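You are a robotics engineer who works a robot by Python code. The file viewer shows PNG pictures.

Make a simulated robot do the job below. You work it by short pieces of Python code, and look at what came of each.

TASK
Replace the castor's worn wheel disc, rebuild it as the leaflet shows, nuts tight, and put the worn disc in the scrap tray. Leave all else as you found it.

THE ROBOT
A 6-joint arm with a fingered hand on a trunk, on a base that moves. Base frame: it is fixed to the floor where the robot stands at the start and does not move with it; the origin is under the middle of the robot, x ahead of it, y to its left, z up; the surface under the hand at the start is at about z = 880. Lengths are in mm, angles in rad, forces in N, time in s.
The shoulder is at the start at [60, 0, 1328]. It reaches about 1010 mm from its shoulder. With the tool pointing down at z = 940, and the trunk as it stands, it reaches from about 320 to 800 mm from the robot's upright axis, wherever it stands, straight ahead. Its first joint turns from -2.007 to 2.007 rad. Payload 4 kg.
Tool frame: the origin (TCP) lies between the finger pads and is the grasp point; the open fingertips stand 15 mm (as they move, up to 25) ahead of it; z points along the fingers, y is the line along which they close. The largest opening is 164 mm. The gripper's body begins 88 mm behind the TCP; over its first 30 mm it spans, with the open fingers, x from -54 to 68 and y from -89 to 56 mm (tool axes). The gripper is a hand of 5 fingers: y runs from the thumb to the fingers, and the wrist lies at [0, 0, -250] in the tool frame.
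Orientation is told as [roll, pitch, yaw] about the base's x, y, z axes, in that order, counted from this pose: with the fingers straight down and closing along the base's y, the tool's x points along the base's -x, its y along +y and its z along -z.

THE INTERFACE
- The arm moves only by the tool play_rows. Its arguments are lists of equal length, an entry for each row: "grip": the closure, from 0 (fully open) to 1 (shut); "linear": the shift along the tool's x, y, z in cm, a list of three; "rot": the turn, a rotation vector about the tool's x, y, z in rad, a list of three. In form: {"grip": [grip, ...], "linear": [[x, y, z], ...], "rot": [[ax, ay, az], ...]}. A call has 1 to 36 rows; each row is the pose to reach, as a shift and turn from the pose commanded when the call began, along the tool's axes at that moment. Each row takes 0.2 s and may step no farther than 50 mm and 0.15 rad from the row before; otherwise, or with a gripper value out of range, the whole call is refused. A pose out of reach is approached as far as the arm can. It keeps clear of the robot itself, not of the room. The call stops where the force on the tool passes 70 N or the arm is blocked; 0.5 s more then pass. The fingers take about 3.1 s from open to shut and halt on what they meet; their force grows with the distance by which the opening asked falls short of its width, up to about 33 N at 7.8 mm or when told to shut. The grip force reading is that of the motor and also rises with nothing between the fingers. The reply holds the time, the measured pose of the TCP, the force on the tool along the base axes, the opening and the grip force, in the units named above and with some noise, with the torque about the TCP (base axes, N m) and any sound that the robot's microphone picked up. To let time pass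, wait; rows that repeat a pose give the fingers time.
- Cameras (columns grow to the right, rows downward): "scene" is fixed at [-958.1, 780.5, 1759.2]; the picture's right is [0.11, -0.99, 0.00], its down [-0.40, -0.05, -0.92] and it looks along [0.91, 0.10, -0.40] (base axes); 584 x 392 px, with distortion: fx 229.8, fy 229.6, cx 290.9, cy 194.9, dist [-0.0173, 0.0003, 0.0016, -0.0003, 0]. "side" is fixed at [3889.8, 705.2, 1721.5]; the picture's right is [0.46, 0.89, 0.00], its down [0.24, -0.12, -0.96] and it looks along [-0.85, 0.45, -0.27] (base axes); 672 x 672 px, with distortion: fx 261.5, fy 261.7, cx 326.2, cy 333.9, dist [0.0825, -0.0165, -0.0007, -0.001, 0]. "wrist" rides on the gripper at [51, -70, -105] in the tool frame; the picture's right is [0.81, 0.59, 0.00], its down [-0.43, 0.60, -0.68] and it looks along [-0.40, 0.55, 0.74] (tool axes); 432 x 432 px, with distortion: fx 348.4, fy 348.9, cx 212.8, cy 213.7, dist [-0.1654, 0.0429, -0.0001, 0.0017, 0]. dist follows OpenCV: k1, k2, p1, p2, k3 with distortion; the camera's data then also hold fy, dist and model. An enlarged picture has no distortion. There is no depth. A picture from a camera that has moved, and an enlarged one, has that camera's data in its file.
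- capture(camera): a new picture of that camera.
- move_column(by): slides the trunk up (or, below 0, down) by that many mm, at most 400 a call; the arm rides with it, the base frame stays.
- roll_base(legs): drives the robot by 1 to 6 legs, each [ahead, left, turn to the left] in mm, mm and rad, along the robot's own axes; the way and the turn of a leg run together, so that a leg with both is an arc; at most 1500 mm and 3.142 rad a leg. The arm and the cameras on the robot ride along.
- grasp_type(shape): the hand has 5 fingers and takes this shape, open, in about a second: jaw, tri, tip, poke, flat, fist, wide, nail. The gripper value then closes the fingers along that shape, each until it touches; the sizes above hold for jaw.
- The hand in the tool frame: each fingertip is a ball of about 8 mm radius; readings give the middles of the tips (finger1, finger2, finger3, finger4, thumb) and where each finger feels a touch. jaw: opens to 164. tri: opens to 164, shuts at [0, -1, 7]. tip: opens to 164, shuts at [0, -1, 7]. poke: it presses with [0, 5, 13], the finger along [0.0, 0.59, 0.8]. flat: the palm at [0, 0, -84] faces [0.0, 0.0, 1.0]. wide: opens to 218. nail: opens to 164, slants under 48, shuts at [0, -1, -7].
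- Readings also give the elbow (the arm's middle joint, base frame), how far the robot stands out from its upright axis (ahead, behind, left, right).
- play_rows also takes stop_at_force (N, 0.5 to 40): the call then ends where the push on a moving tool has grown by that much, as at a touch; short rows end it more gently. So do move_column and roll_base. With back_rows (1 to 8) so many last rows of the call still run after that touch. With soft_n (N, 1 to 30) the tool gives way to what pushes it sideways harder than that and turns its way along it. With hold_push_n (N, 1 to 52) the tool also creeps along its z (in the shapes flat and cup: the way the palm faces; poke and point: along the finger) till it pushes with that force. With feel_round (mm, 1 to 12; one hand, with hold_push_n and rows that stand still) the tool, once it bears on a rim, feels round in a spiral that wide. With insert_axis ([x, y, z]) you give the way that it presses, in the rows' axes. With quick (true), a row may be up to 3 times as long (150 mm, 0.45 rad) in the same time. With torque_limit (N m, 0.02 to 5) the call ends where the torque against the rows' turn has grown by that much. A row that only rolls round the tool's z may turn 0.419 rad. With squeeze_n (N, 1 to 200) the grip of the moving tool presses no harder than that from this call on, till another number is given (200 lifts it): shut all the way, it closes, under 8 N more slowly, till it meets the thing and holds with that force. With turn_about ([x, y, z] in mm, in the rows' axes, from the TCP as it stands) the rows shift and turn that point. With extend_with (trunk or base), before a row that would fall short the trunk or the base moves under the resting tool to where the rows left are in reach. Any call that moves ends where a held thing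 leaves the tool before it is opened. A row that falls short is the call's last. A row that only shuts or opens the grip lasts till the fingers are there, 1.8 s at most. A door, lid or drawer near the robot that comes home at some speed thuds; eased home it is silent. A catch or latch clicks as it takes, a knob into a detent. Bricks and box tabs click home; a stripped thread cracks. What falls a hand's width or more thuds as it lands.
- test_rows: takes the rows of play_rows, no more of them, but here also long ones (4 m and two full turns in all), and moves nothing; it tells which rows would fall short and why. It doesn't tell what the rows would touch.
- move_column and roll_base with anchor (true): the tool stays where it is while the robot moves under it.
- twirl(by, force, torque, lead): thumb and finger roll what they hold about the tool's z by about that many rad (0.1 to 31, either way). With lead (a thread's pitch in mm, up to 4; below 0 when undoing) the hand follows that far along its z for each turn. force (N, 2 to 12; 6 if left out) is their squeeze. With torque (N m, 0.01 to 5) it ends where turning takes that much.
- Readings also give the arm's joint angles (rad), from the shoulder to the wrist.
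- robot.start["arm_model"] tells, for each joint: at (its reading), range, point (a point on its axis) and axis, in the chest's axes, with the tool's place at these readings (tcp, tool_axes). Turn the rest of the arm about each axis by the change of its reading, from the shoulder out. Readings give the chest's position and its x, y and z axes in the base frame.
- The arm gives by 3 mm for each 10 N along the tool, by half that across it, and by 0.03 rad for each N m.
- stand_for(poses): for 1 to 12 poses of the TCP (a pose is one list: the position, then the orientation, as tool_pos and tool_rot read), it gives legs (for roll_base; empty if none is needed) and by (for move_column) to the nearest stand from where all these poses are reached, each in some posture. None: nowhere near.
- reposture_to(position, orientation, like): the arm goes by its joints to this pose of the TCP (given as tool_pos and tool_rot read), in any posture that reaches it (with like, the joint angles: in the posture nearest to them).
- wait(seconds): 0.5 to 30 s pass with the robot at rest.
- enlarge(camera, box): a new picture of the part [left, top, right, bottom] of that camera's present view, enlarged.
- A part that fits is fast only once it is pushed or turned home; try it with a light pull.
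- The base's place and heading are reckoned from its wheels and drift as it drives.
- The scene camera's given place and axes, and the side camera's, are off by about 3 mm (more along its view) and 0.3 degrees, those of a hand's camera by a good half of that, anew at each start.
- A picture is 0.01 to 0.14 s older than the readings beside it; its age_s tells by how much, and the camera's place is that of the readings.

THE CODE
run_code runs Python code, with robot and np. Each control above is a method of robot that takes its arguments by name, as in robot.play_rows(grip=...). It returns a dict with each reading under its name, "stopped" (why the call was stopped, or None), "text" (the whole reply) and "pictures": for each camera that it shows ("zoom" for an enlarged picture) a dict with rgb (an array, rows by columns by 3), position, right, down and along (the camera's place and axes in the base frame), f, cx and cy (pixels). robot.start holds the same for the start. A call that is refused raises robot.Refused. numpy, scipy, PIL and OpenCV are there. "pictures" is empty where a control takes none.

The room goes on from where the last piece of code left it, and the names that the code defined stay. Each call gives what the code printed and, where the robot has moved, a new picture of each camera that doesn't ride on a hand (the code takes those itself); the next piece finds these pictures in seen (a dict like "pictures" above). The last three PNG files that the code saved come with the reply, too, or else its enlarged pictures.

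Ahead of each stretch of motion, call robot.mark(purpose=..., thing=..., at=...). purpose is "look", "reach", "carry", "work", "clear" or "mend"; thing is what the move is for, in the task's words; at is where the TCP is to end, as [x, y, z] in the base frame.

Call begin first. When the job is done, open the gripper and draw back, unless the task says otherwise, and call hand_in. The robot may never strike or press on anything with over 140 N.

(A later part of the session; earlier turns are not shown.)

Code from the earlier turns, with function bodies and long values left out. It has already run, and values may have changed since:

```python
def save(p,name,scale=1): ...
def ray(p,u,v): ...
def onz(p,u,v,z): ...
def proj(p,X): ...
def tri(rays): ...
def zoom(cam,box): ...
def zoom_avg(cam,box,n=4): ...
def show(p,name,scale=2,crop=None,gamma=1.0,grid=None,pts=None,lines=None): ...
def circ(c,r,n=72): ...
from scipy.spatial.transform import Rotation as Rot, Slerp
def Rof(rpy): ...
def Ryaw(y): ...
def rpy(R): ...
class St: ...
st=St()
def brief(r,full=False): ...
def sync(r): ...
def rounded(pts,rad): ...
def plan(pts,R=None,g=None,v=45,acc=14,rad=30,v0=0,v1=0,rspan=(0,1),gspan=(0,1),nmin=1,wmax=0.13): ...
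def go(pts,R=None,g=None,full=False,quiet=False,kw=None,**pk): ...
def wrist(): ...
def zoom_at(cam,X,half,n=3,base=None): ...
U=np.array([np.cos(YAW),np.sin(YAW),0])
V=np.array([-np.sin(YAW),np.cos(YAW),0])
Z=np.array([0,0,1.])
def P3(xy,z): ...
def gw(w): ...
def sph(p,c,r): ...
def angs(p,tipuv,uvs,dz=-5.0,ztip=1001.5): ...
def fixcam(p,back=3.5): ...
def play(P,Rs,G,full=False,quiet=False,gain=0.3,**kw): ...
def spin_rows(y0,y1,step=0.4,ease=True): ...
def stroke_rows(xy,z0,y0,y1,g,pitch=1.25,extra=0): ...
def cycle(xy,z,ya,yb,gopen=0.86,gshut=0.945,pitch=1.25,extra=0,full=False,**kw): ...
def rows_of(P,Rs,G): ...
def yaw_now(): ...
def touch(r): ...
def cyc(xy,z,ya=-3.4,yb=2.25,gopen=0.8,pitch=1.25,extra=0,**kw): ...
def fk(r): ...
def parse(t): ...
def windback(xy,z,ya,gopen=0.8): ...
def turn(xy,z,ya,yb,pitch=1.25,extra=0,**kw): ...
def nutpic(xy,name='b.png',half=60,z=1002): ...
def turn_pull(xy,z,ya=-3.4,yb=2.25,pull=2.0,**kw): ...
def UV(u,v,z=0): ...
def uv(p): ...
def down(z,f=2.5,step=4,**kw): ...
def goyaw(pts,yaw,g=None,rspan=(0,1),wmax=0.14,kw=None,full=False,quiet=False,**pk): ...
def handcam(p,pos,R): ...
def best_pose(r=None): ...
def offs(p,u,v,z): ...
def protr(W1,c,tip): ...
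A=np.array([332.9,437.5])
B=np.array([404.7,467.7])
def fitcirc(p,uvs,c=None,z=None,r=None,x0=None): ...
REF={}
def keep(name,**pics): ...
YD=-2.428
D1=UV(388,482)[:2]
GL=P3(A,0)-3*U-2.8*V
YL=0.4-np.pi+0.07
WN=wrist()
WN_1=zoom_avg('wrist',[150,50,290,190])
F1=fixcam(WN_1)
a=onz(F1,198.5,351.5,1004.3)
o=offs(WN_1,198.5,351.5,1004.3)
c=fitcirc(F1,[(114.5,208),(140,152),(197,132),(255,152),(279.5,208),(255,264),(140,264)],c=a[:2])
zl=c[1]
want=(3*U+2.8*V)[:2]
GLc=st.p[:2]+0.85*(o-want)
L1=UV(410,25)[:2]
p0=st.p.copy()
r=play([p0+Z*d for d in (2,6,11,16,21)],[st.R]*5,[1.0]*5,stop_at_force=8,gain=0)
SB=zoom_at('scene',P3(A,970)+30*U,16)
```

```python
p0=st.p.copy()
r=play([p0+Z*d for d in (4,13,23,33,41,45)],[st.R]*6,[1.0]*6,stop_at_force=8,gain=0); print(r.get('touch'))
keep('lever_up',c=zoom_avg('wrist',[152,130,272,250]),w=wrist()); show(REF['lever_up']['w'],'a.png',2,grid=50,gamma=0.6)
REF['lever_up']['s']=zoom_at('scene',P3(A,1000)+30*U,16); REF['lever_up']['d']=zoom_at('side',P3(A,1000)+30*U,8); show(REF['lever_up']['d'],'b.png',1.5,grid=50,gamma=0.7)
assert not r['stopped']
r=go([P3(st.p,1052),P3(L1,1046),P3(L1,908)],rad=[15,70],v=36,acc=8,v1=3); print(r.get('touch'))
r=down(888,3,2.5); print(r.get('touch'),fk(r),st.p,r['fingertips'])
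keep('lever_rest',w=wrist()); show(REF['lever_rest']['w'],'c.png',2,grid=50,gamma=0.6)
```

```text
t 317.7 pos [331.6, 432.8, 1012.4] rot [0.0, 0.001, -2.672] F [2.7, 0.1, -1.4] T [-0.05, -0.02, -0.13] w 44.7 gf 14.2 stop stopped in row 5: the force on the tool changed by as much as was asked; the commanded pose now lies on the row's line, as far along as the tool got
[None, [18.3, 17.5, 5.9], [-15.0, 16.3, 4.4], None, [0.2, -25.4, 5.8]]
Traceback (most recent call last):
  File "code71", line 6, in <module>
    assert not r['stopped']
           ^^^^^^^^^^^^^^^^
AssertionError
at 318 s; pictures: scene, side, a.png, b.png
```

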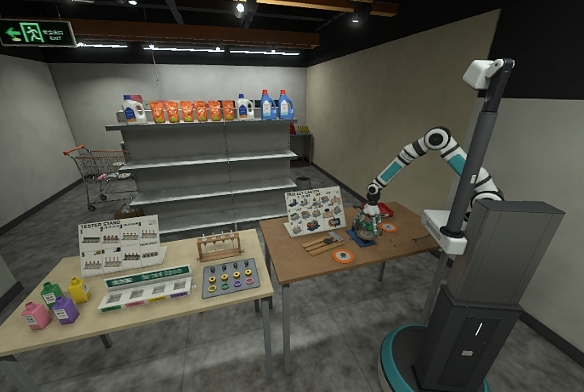

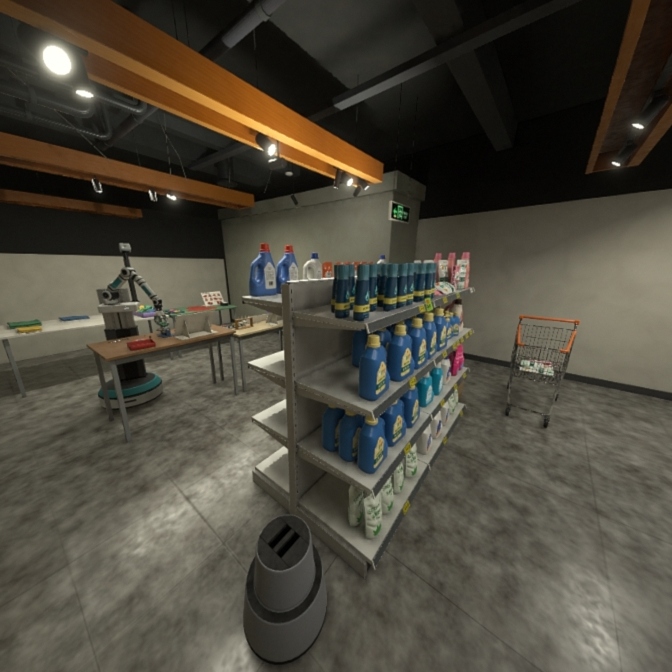

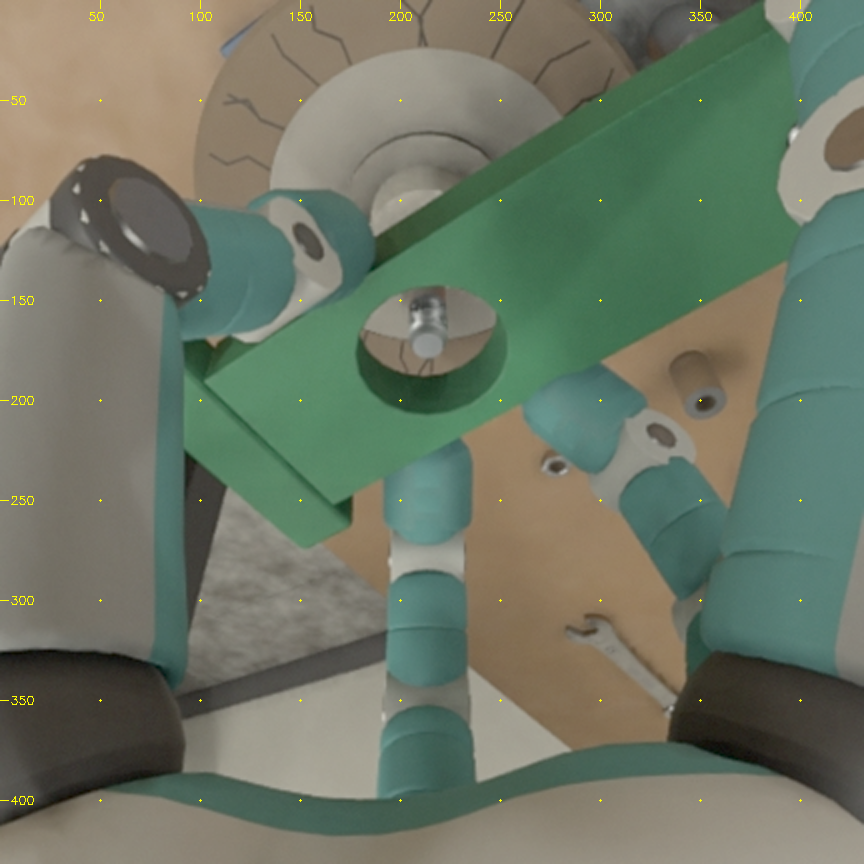

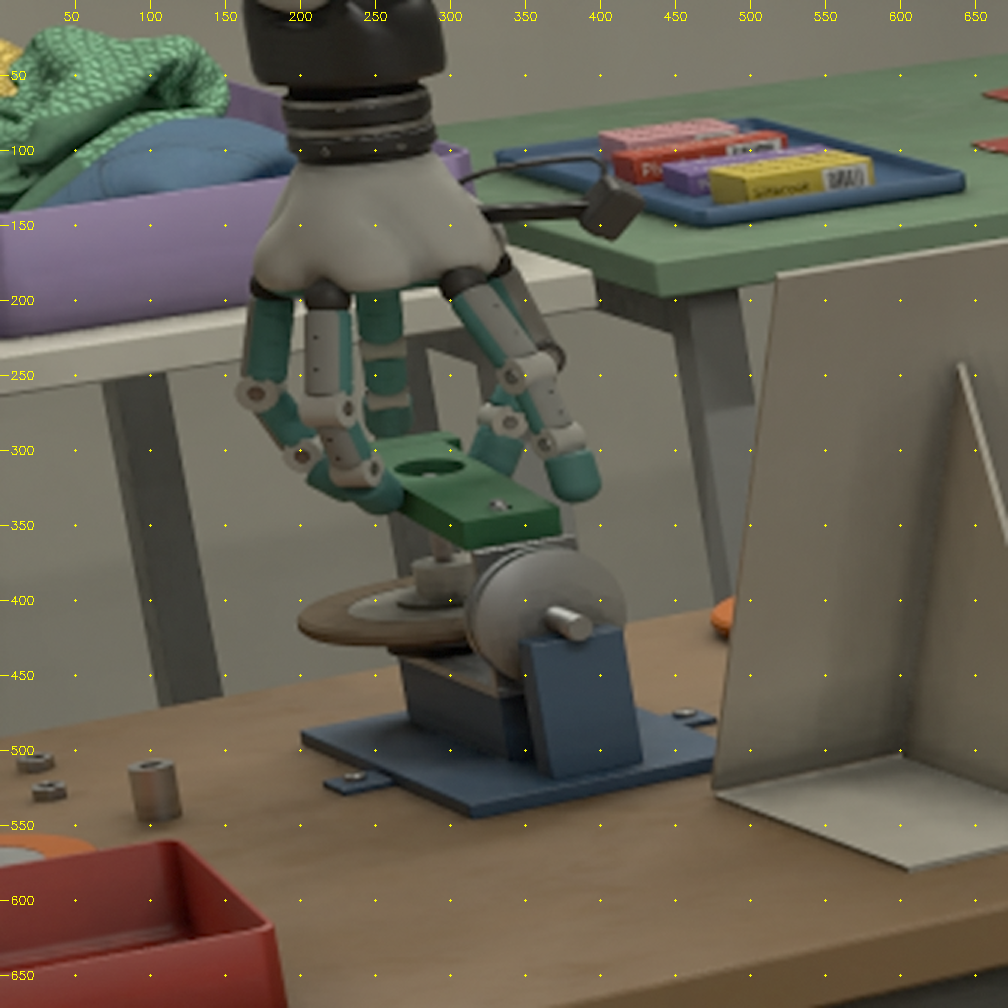

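```python
robot.mark(purpose='mend',thing='green lever',at=[*st.p[:2].round(1),1030])
print(st.p)
def rotw(ax,a): return Rot.from_rotvec(np.array(ax,float)*a).as_matrix()
p0=st.p.copy(); R_0=st.R
P=[p0+0.7*U*k-0.8*Z*min(1,2*k) for k in (0.33,0.67,1)]
Rs=[rotw(-V,0.07*k)@rotw(Z,-0.014*k)@R_0 for k in (0.33,0.67,1)]
r=play(P,Rs,[1.0]*3,gain=0); print(r.get('touch'))
show(wrist(),'a.png',2,grid=50,gamma=0.6)
show(zoom_at('side',P3(A,1000)+30*U,8),'b.png',1.5,grid=50,gamma=0.7)
show(zoom_at('scene',P3(A,1000)+30*U,16),'c.png',2,grid=50,gamma=0.7)
```

```text
[ 330.68064198  433.13979999 1012.5       ]
t 318.8 pos [330.9, 434.7, 1012.0] rot [0.003, 0.069, -2.684] F [-1.0, -2.2, -0.8] T [-0.03, 0.04, -0.1] w 45.0 gf 14.4 stop None
[None, [17.1, 17.4, 6.3], [-15.7, 15.8, 4.9], None, [-0.3, -25.0, 6.8]]
at 319 s; pictures: scene, side, a.png, b.png, c.png
```

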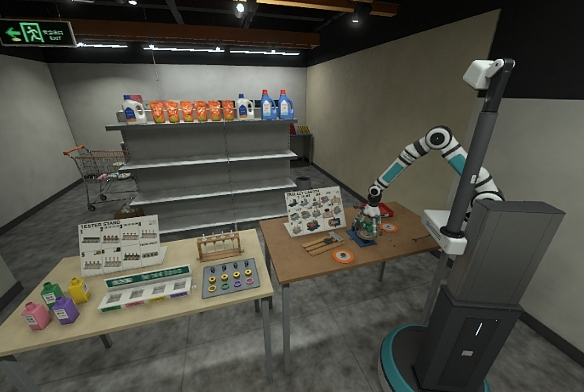

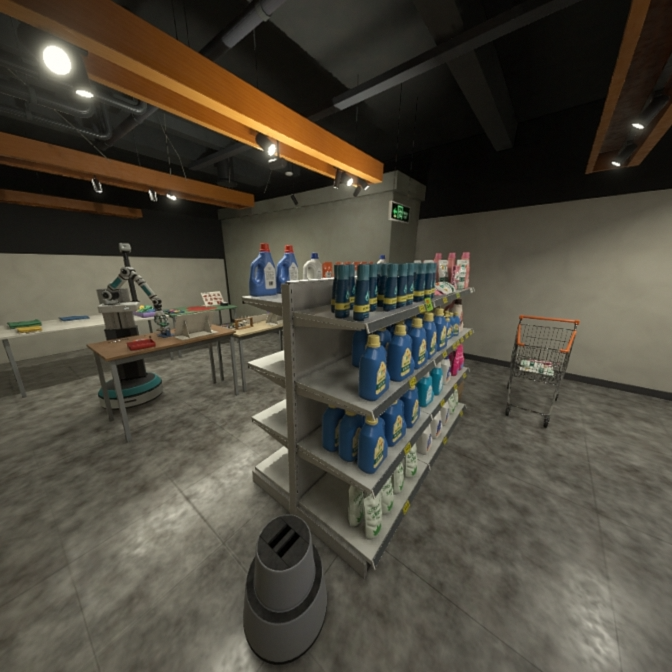

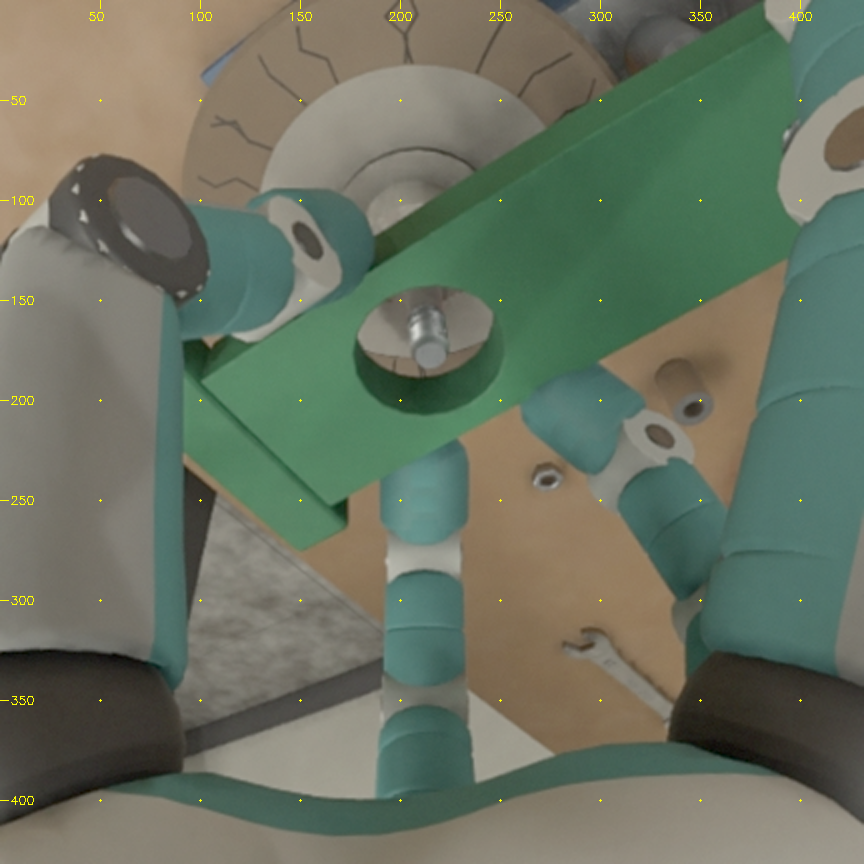

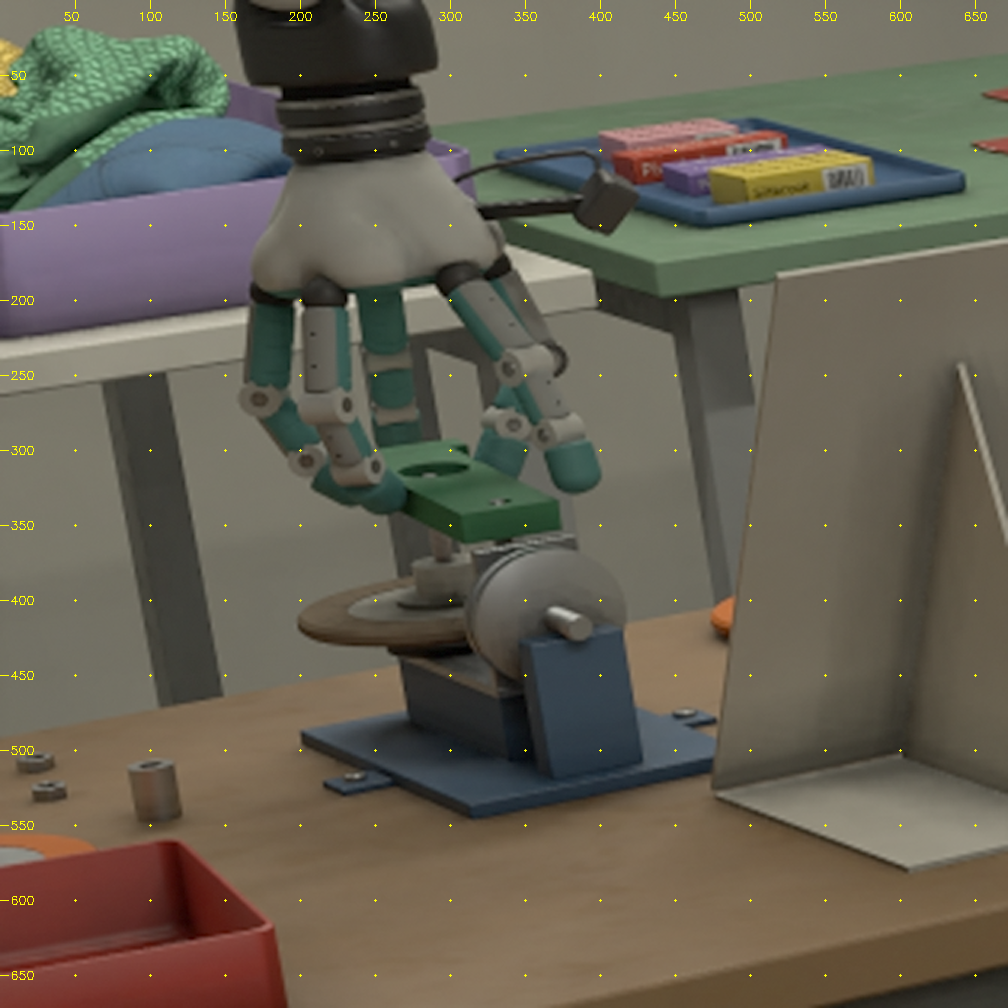

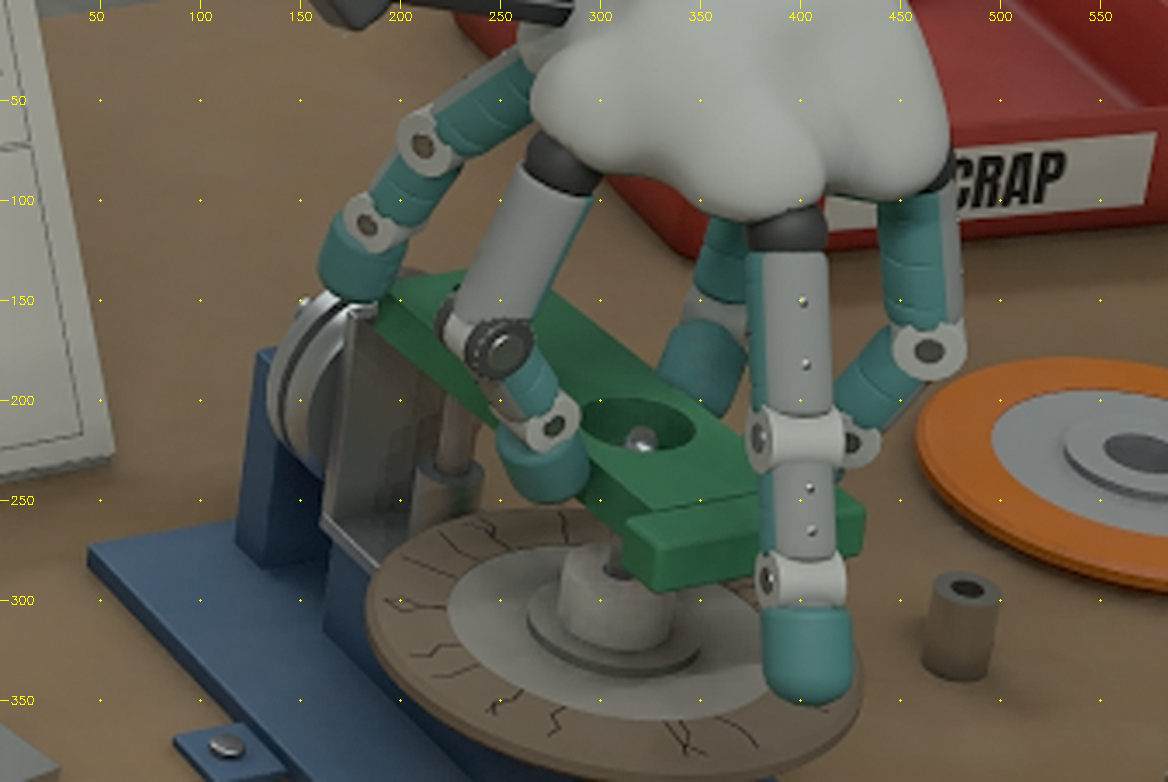

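```python
p0=st.p.copy(); R_0=st.R
dz=[0,2,5,8,11,14,18,22]; pit=[0,0.008,0.016,0.024,0.03,0.03,0.03,0.03]
P=[p0-0.4*U-0.3*V+Z*d for d in dz]
Rs=[rotw(-V,a)@rotw(Z,-0.014)@R_0 for a in pit]
r=play(P,Rs,[1.0]*len(P),gain=0,stop_at_force=5); print(r.get('touch'))
show(wrist(),'a.png',2,grid=50,gamma=0.6)
show(zoom_at('side',P3(A,1000)+30*U,8),'b.png',1.5,grid=50,gamma=0.7)
```

```text
t 321.0 pos [328.4, 433.4, 1031.8] rot [0.0, 0.097, -2.695] F [0.5, -0.6, -0.5] T [0.03, 0.03, 0.01] w 44.9 gf 14.0 stop None
[None, [17.8, 16.7, 5.9], [-15.1, 16.4, 5.0], None, [-1.1, -25.3, 5.9]]
at 321 s; pictures: scene, side, a.png, b.png
```

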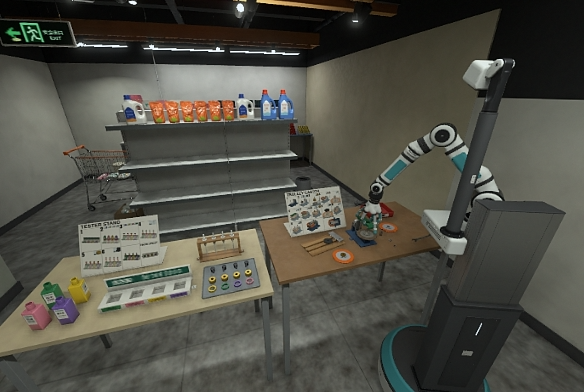

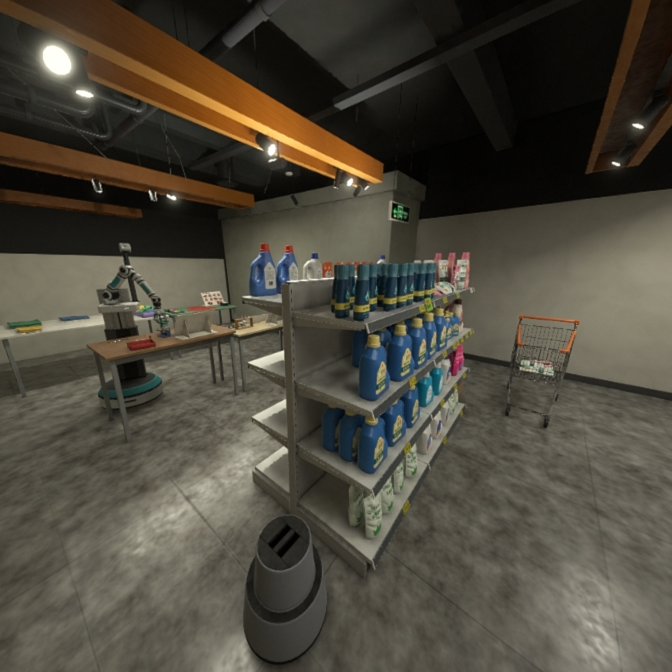

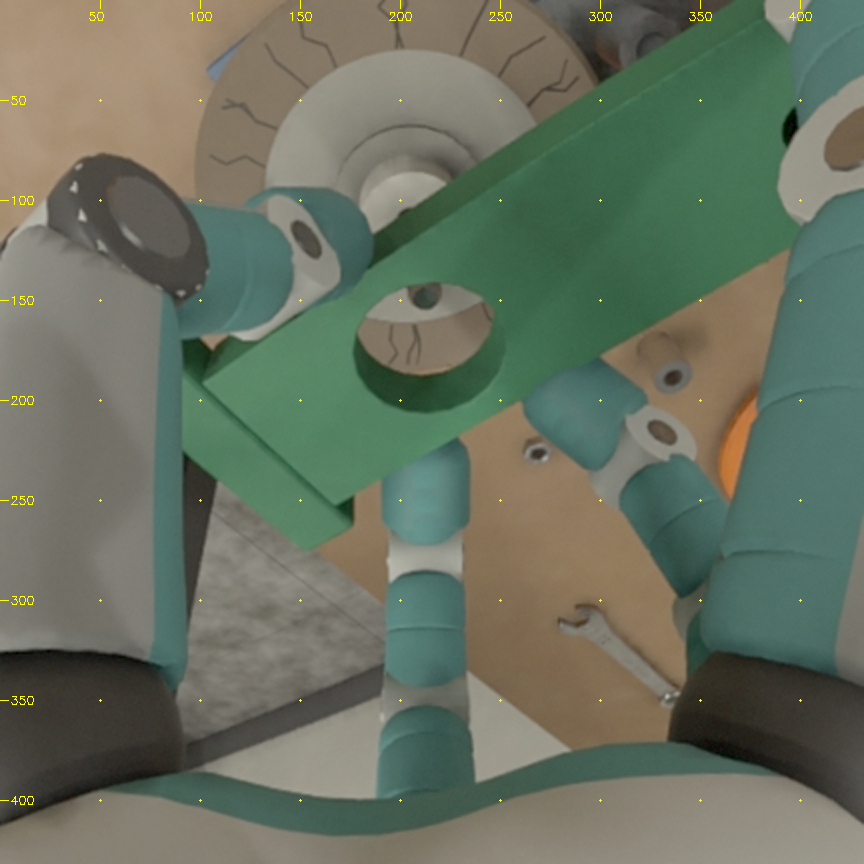

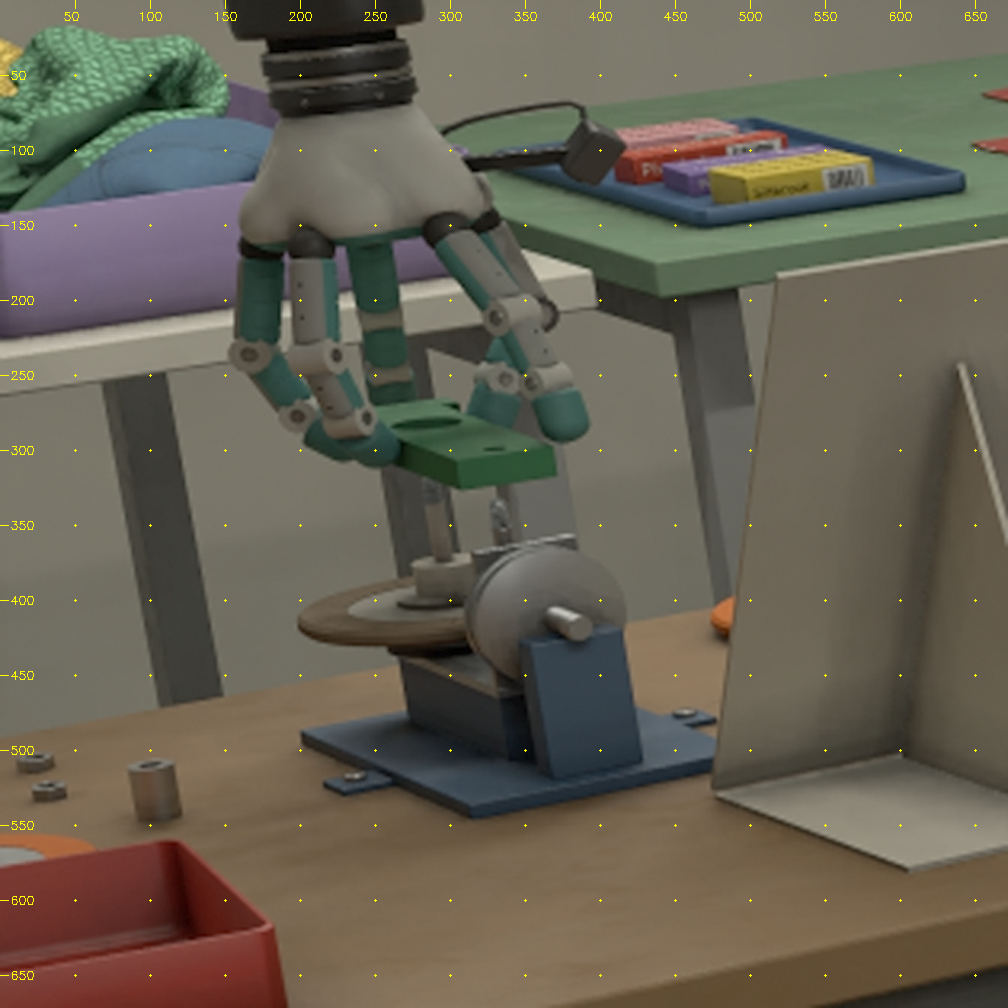

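```python
robot.mark(purpose='carry',thing='green lever',at=[*L1.round(1),899])
RL=rotw(-V,0.045)@Ryaw(-2.71)
r=go([P3(st.p,1052),P3(L1,1046),P3(L1,912)],RL,rad=[15,70],v=36,acc=8,v1=3,kw=dict(gain=0)); print(r.get('touch'))
r=down(890,4,2.5); print(r.get('touch'),fk(r),st.p,r['fingertips'])
keep('lever_rest',w=wrist()); show(REF['lever_rest']['w'],'a.png',2,grid=50,gamma=0.6)
show(zoom_at('scene',P3(L1,900)+20*U,18),'b.png',2,grid=50,gamma=0.7)
```

```text
t 324.4 pos [368.2, 180.9, 909.3] rot [0.001, 0.045, -2.71] F [0.0, -0.7, -0.2] T [-0.01, 0.0, 0.0] w 44.9 gf 14.3 stop None
[None, [18.6, 17.4, 6.2], [-16.7, 16.3, 5.0], None, [0.1, -25.4, 5.8]]
t 326.4 pos [367.0, 182.5, 895.7] rot [-0.002, 0.049, -2.71] F [-0.8, 0.2, 0.6] T [0.03, -0.09, 0.01] w 45.3 gf 13.7 stop stopped in row 8: the force on the tool changed by as much as was asked; the commanded pose now lies on the row's line, as far along as the tool got
[None, [18.6, 17.9, 5.9], [-16.9, 15.4, 6.2], None, [0.7, -24.8, 6.1]] [366.62121454 182.16707666 897.32456756] [367.89954898 182.6880452  895.68333333] [[89.6, -28.2, 5.0], [17.3, 22.4, 5.8], [-16.9, 22.5, 6.3], [-98.4, -31.8, 1.4], [0.0, -30.0, 6.5]]
at 326 s; pictures: scene, side, a.png, b.png
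```

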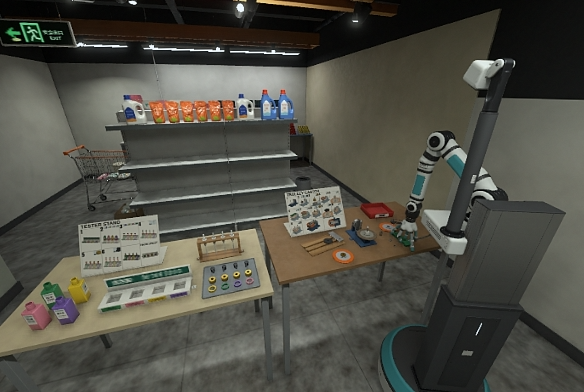

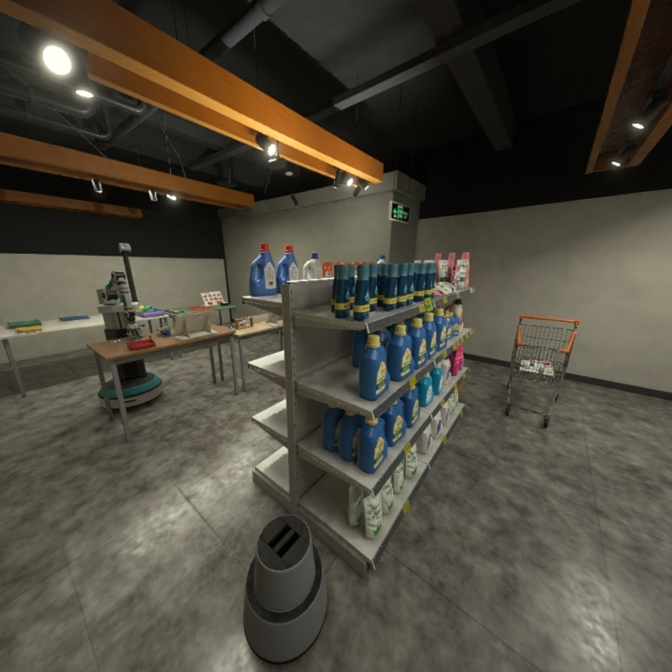

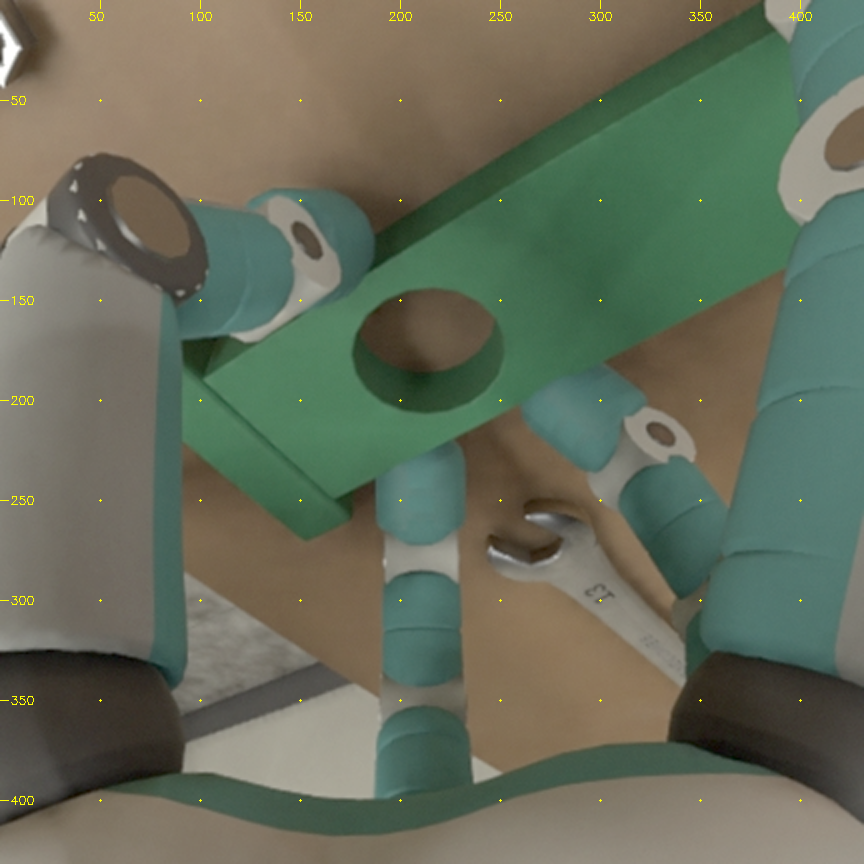

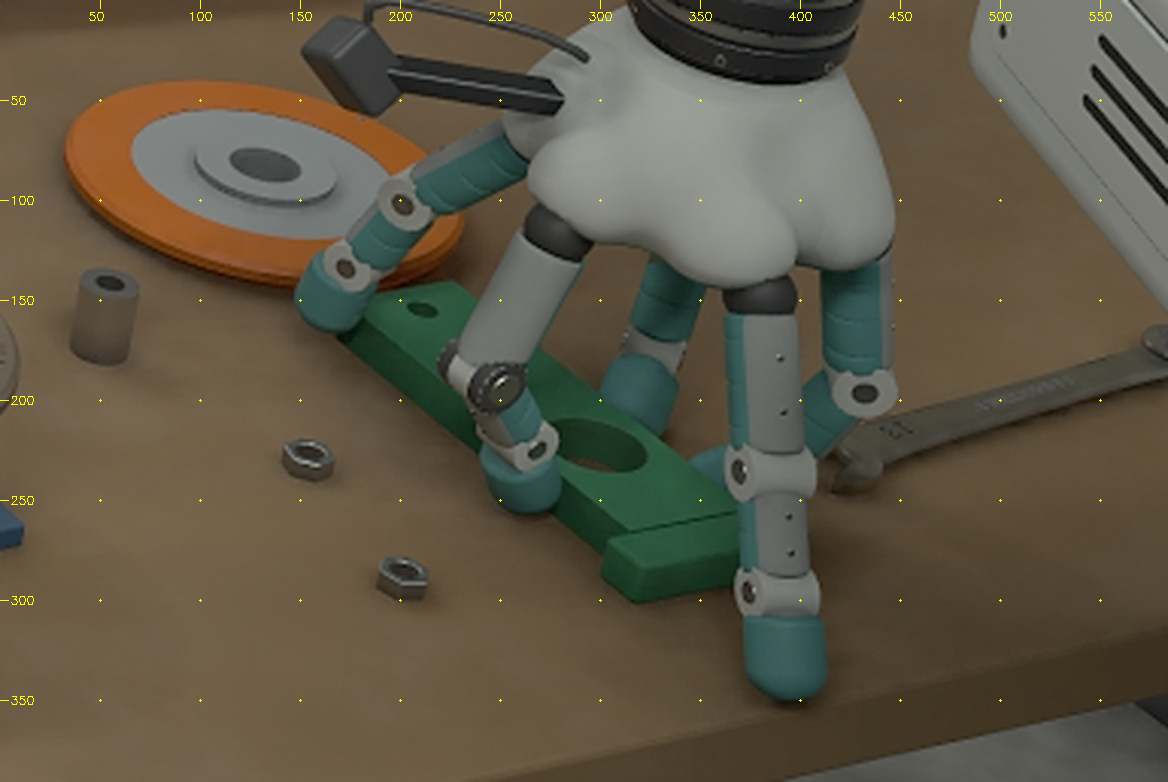

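```python
robot.mark(purpose='clear',thing='green lever',at=[*L1.round(1),960])
r=play([st.p+0.5*Z],[st.R],[gw(58)],gain=0); 
r=play([st.p.copy()],[st.R],[gw(58)],gain=0) if r['width']<54 else r
keep('lever_rest_open',w=wrist())
robot.mark(purpose='reach',thing='white spacer',at=[*A,966])
r=go([P3(st.p,1050),P3(A,1058),P3(A,1024)],Ryaw(YD),g=gw(42),rad=[70,30],gspan=(0.25,0.7),rspan=(0.2,0.9),v=38,acc=9,full=True)
WO=wrist(); show(fixcam(WO),'a.png',2,grid=50,gamma=0.6,pts=[P3(A,1004.3),P3(B,1004.3)])
WO1=zoom_avg('wrist',[152,60,272,180]); show(WO1,'b.png',2,grid=50,gamma=0.6)
show(REF['lever_rest_open']['w'],'c.png',2,grid=50,gamma=0.6)
```

```text
t 327.9 pos [367.2, 184.8, 897.4] rot [0.0, 0.048, -2.71] F [0.4, -0.2, 0.5] T [-0.04, -0.01, 0.02] w 58.6 gf 0.1 stop None
t: 331.4
tool_pos: [332.5, 436.8, 1024.9]
tool_rot: [-0.001, 0.005, -2.427]
ft_force: [-0.4, 0.0, 0.3]
ft_torque: [0.0, -0.02, -0.02]
width: 41.9
grasp_force: 0.0
shape: tri
fingertips: [[113.5, -36.9, -11.3], [16.6, 22.7, 5.7], [-17.4, 23.1, 6.7], [-113.0, -37.3, -10.8], [-0.1, -28.9, 7.2]]
joint angles: [-1.011, 0.653, 0.0, 1.873, 0.003, 0.609, 1.866]
elbow: [186.9, 208.9, 1585.8]
joints allow a turn about the tool's z of: [1.047, -4.887]
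trunk travel left (down, up): [-856.0, 134.0]
robot x, y, heading: [2.8, -1.3, 0.004]
stands out: [406.0, 308.0, 554.0, 308.0]
chest position: [0.8, 2.8, 1327.2]
chest axes: [[1.0, 0.0, -0.0007], [0.0, 1.0, -0.0026], [0.0007, 0.0026, 1.0]]
at 331 s; pictures: scene, side, a.png, b.png, c.png
```

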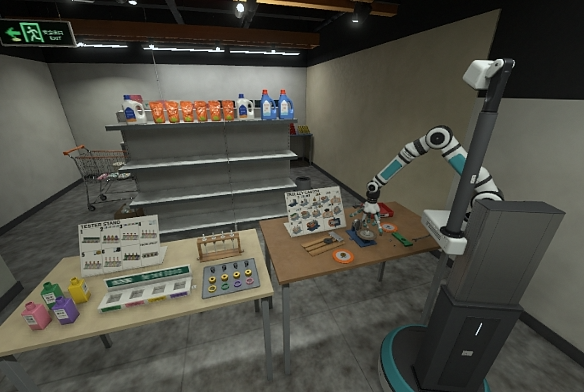

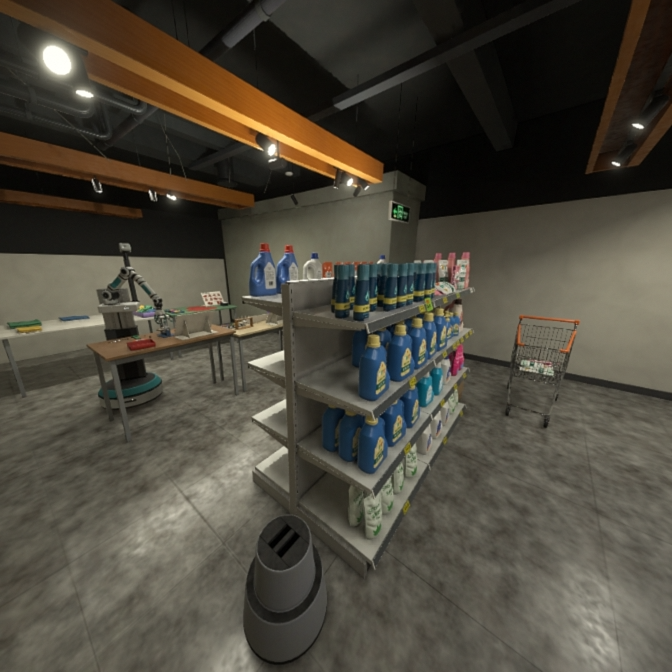

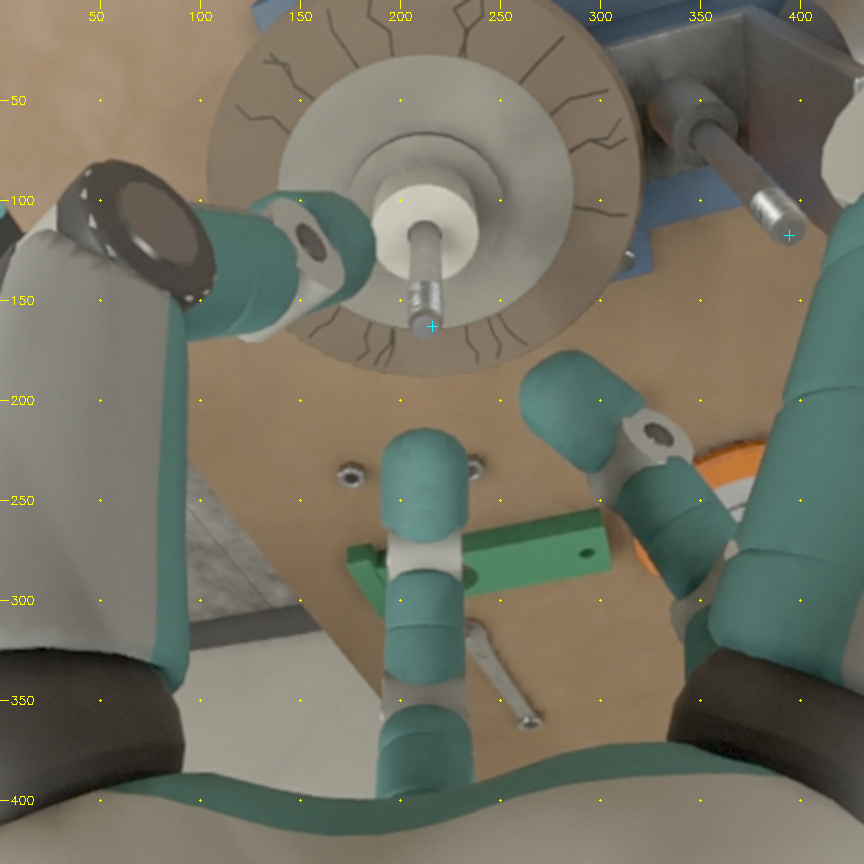

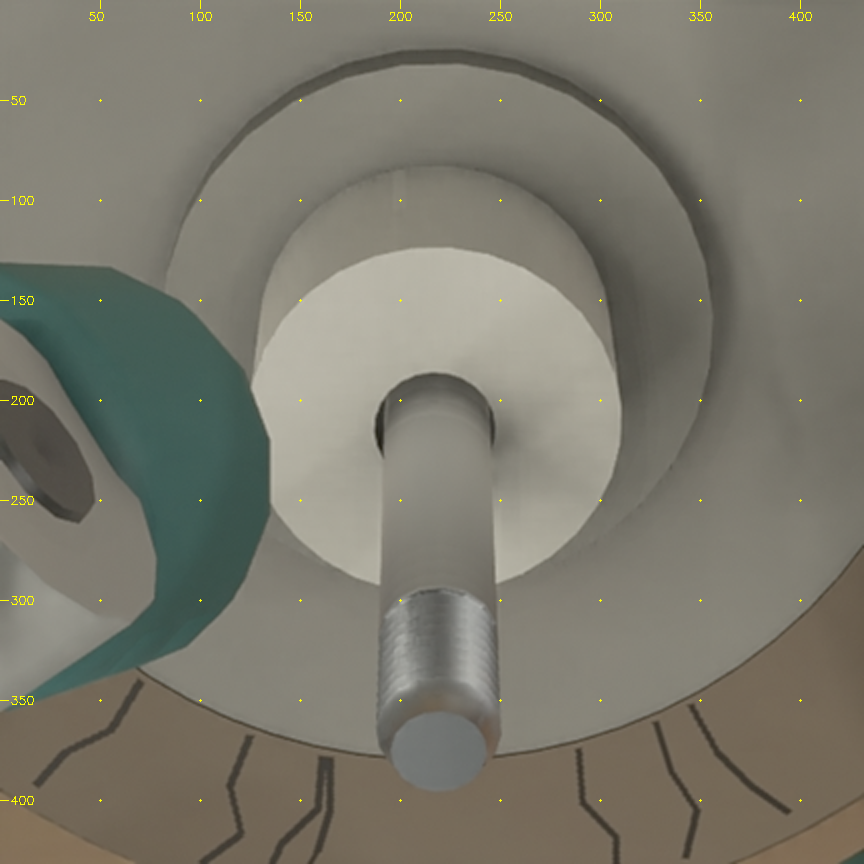

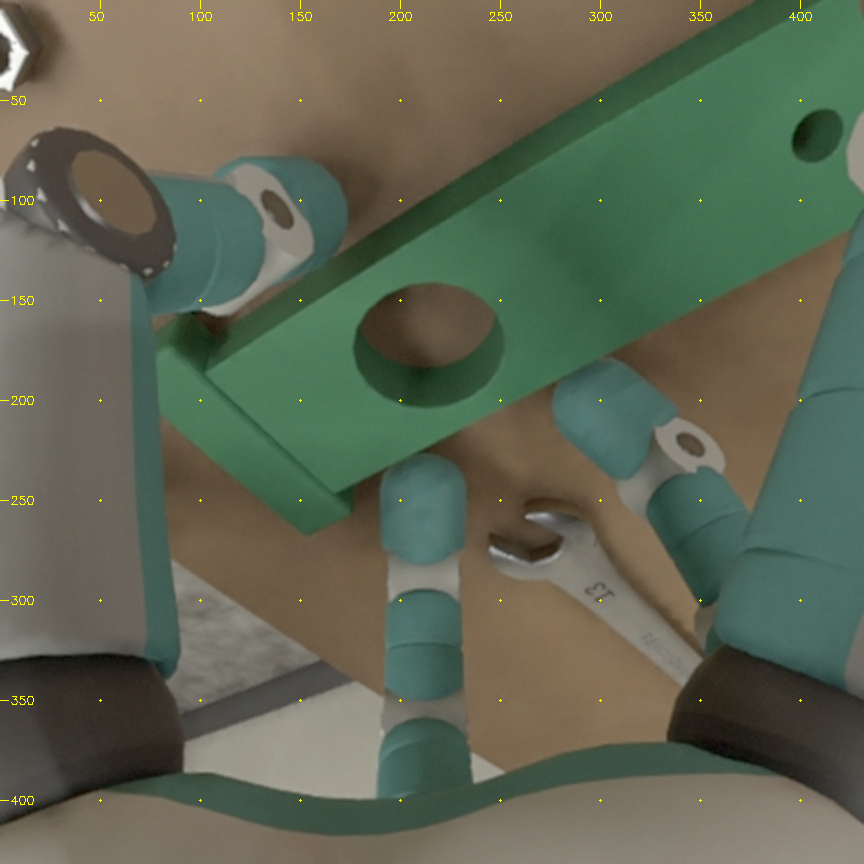

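```python
o=offs(WO1,219.5,376,1004.3); print(o,best_pose()[0],st.p)
Ac=st.p[:2]+0.8*o
r=go([P3(Ac,965.5)],acc=8,kw=dict(gain=0)); print(r.get('touch'),fk(r))
r=play([st.p.copy()]*2,[st.R]*2,[0.83,1.0],squeeze_n=10,gain=0); print(r.get('touch'),r['fingertips'])
keep('spacer_seated',c=zoom_avg('wrist',[152,130,272,290]),w=wrist()); show(REF['spacer_seated']['w'],'a.png',2,grid=50,gamma=0.6)
SP=UV(612,125)[:2]
robot.mark(purpose='carry',thing='white spacer',at=[*SP.round(1),899])
p0=st.p.copy()
r=play([p0+Z*d for d in (2,7,15,25,35,45,55,63,67)],[st.R]*9,[1.0]*9,stop_at_force=5,gain=0); print(r.get('touch'))
keep('spacer_up',c=zoom_avg('wrist',[152,100,272,220]),w=wrist()); show(REF['spacer_up']['w'],'b.png',2,grid=50,gamma=0.6)
show(zoom_at('scene',P3(A,980),14),'c.png',2,grid=50,gamma=0.7)
```

```text
[0.09 0.15] [ 332.40076598  436.7112283  1024.80656651] [ 332.78  437.29 1024.27]
t 333.0 pos [333.2, 435.7, 966.0] rot [-0.001, 0.005, -2.428] F [1.1, 0.0, 0.4] T [0.04, -0.03, 0.03] w 41.9 gf 0.1 stop None
None [332.03569498 435.61129474 966.90549891]
t 334.5 pos [333.2, 435.7, 966.4] rot [-0.002, 0.005, -2.427] F [0.1, -0.4, -0.6] T [0.01, 0.01, 0.02] w 23.6 gf 6.9 stop None
[None, [5.7, 10.9, 5.5], [-6.9, 10.3, 7.2], None, [0.2, -13.8, 7.1]] [[112.2, -36.9, -10.2], [10.9, 15.0, 6.0], [-10.6, 14.5, 5.7], [-113.0, -37.3, -10.8], [0.1, -20.2, 5.7]]
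t 337.8 pos [332.3, 439.2, 1032.8] rot [-0.002, 0.005, -2.427] F [-0.2, 0.4, -1.4] T [0.02, 0.0, 0.02] w 21.3 gf 7.2 stop None
[None, [7.5, 10.4, 5.3], [-6.9, 9.5, 8.0], None, [-0.7, -13.2, 7.4]]
at 338 s; pictures: scene, side, a.png, b.png, c.png
```

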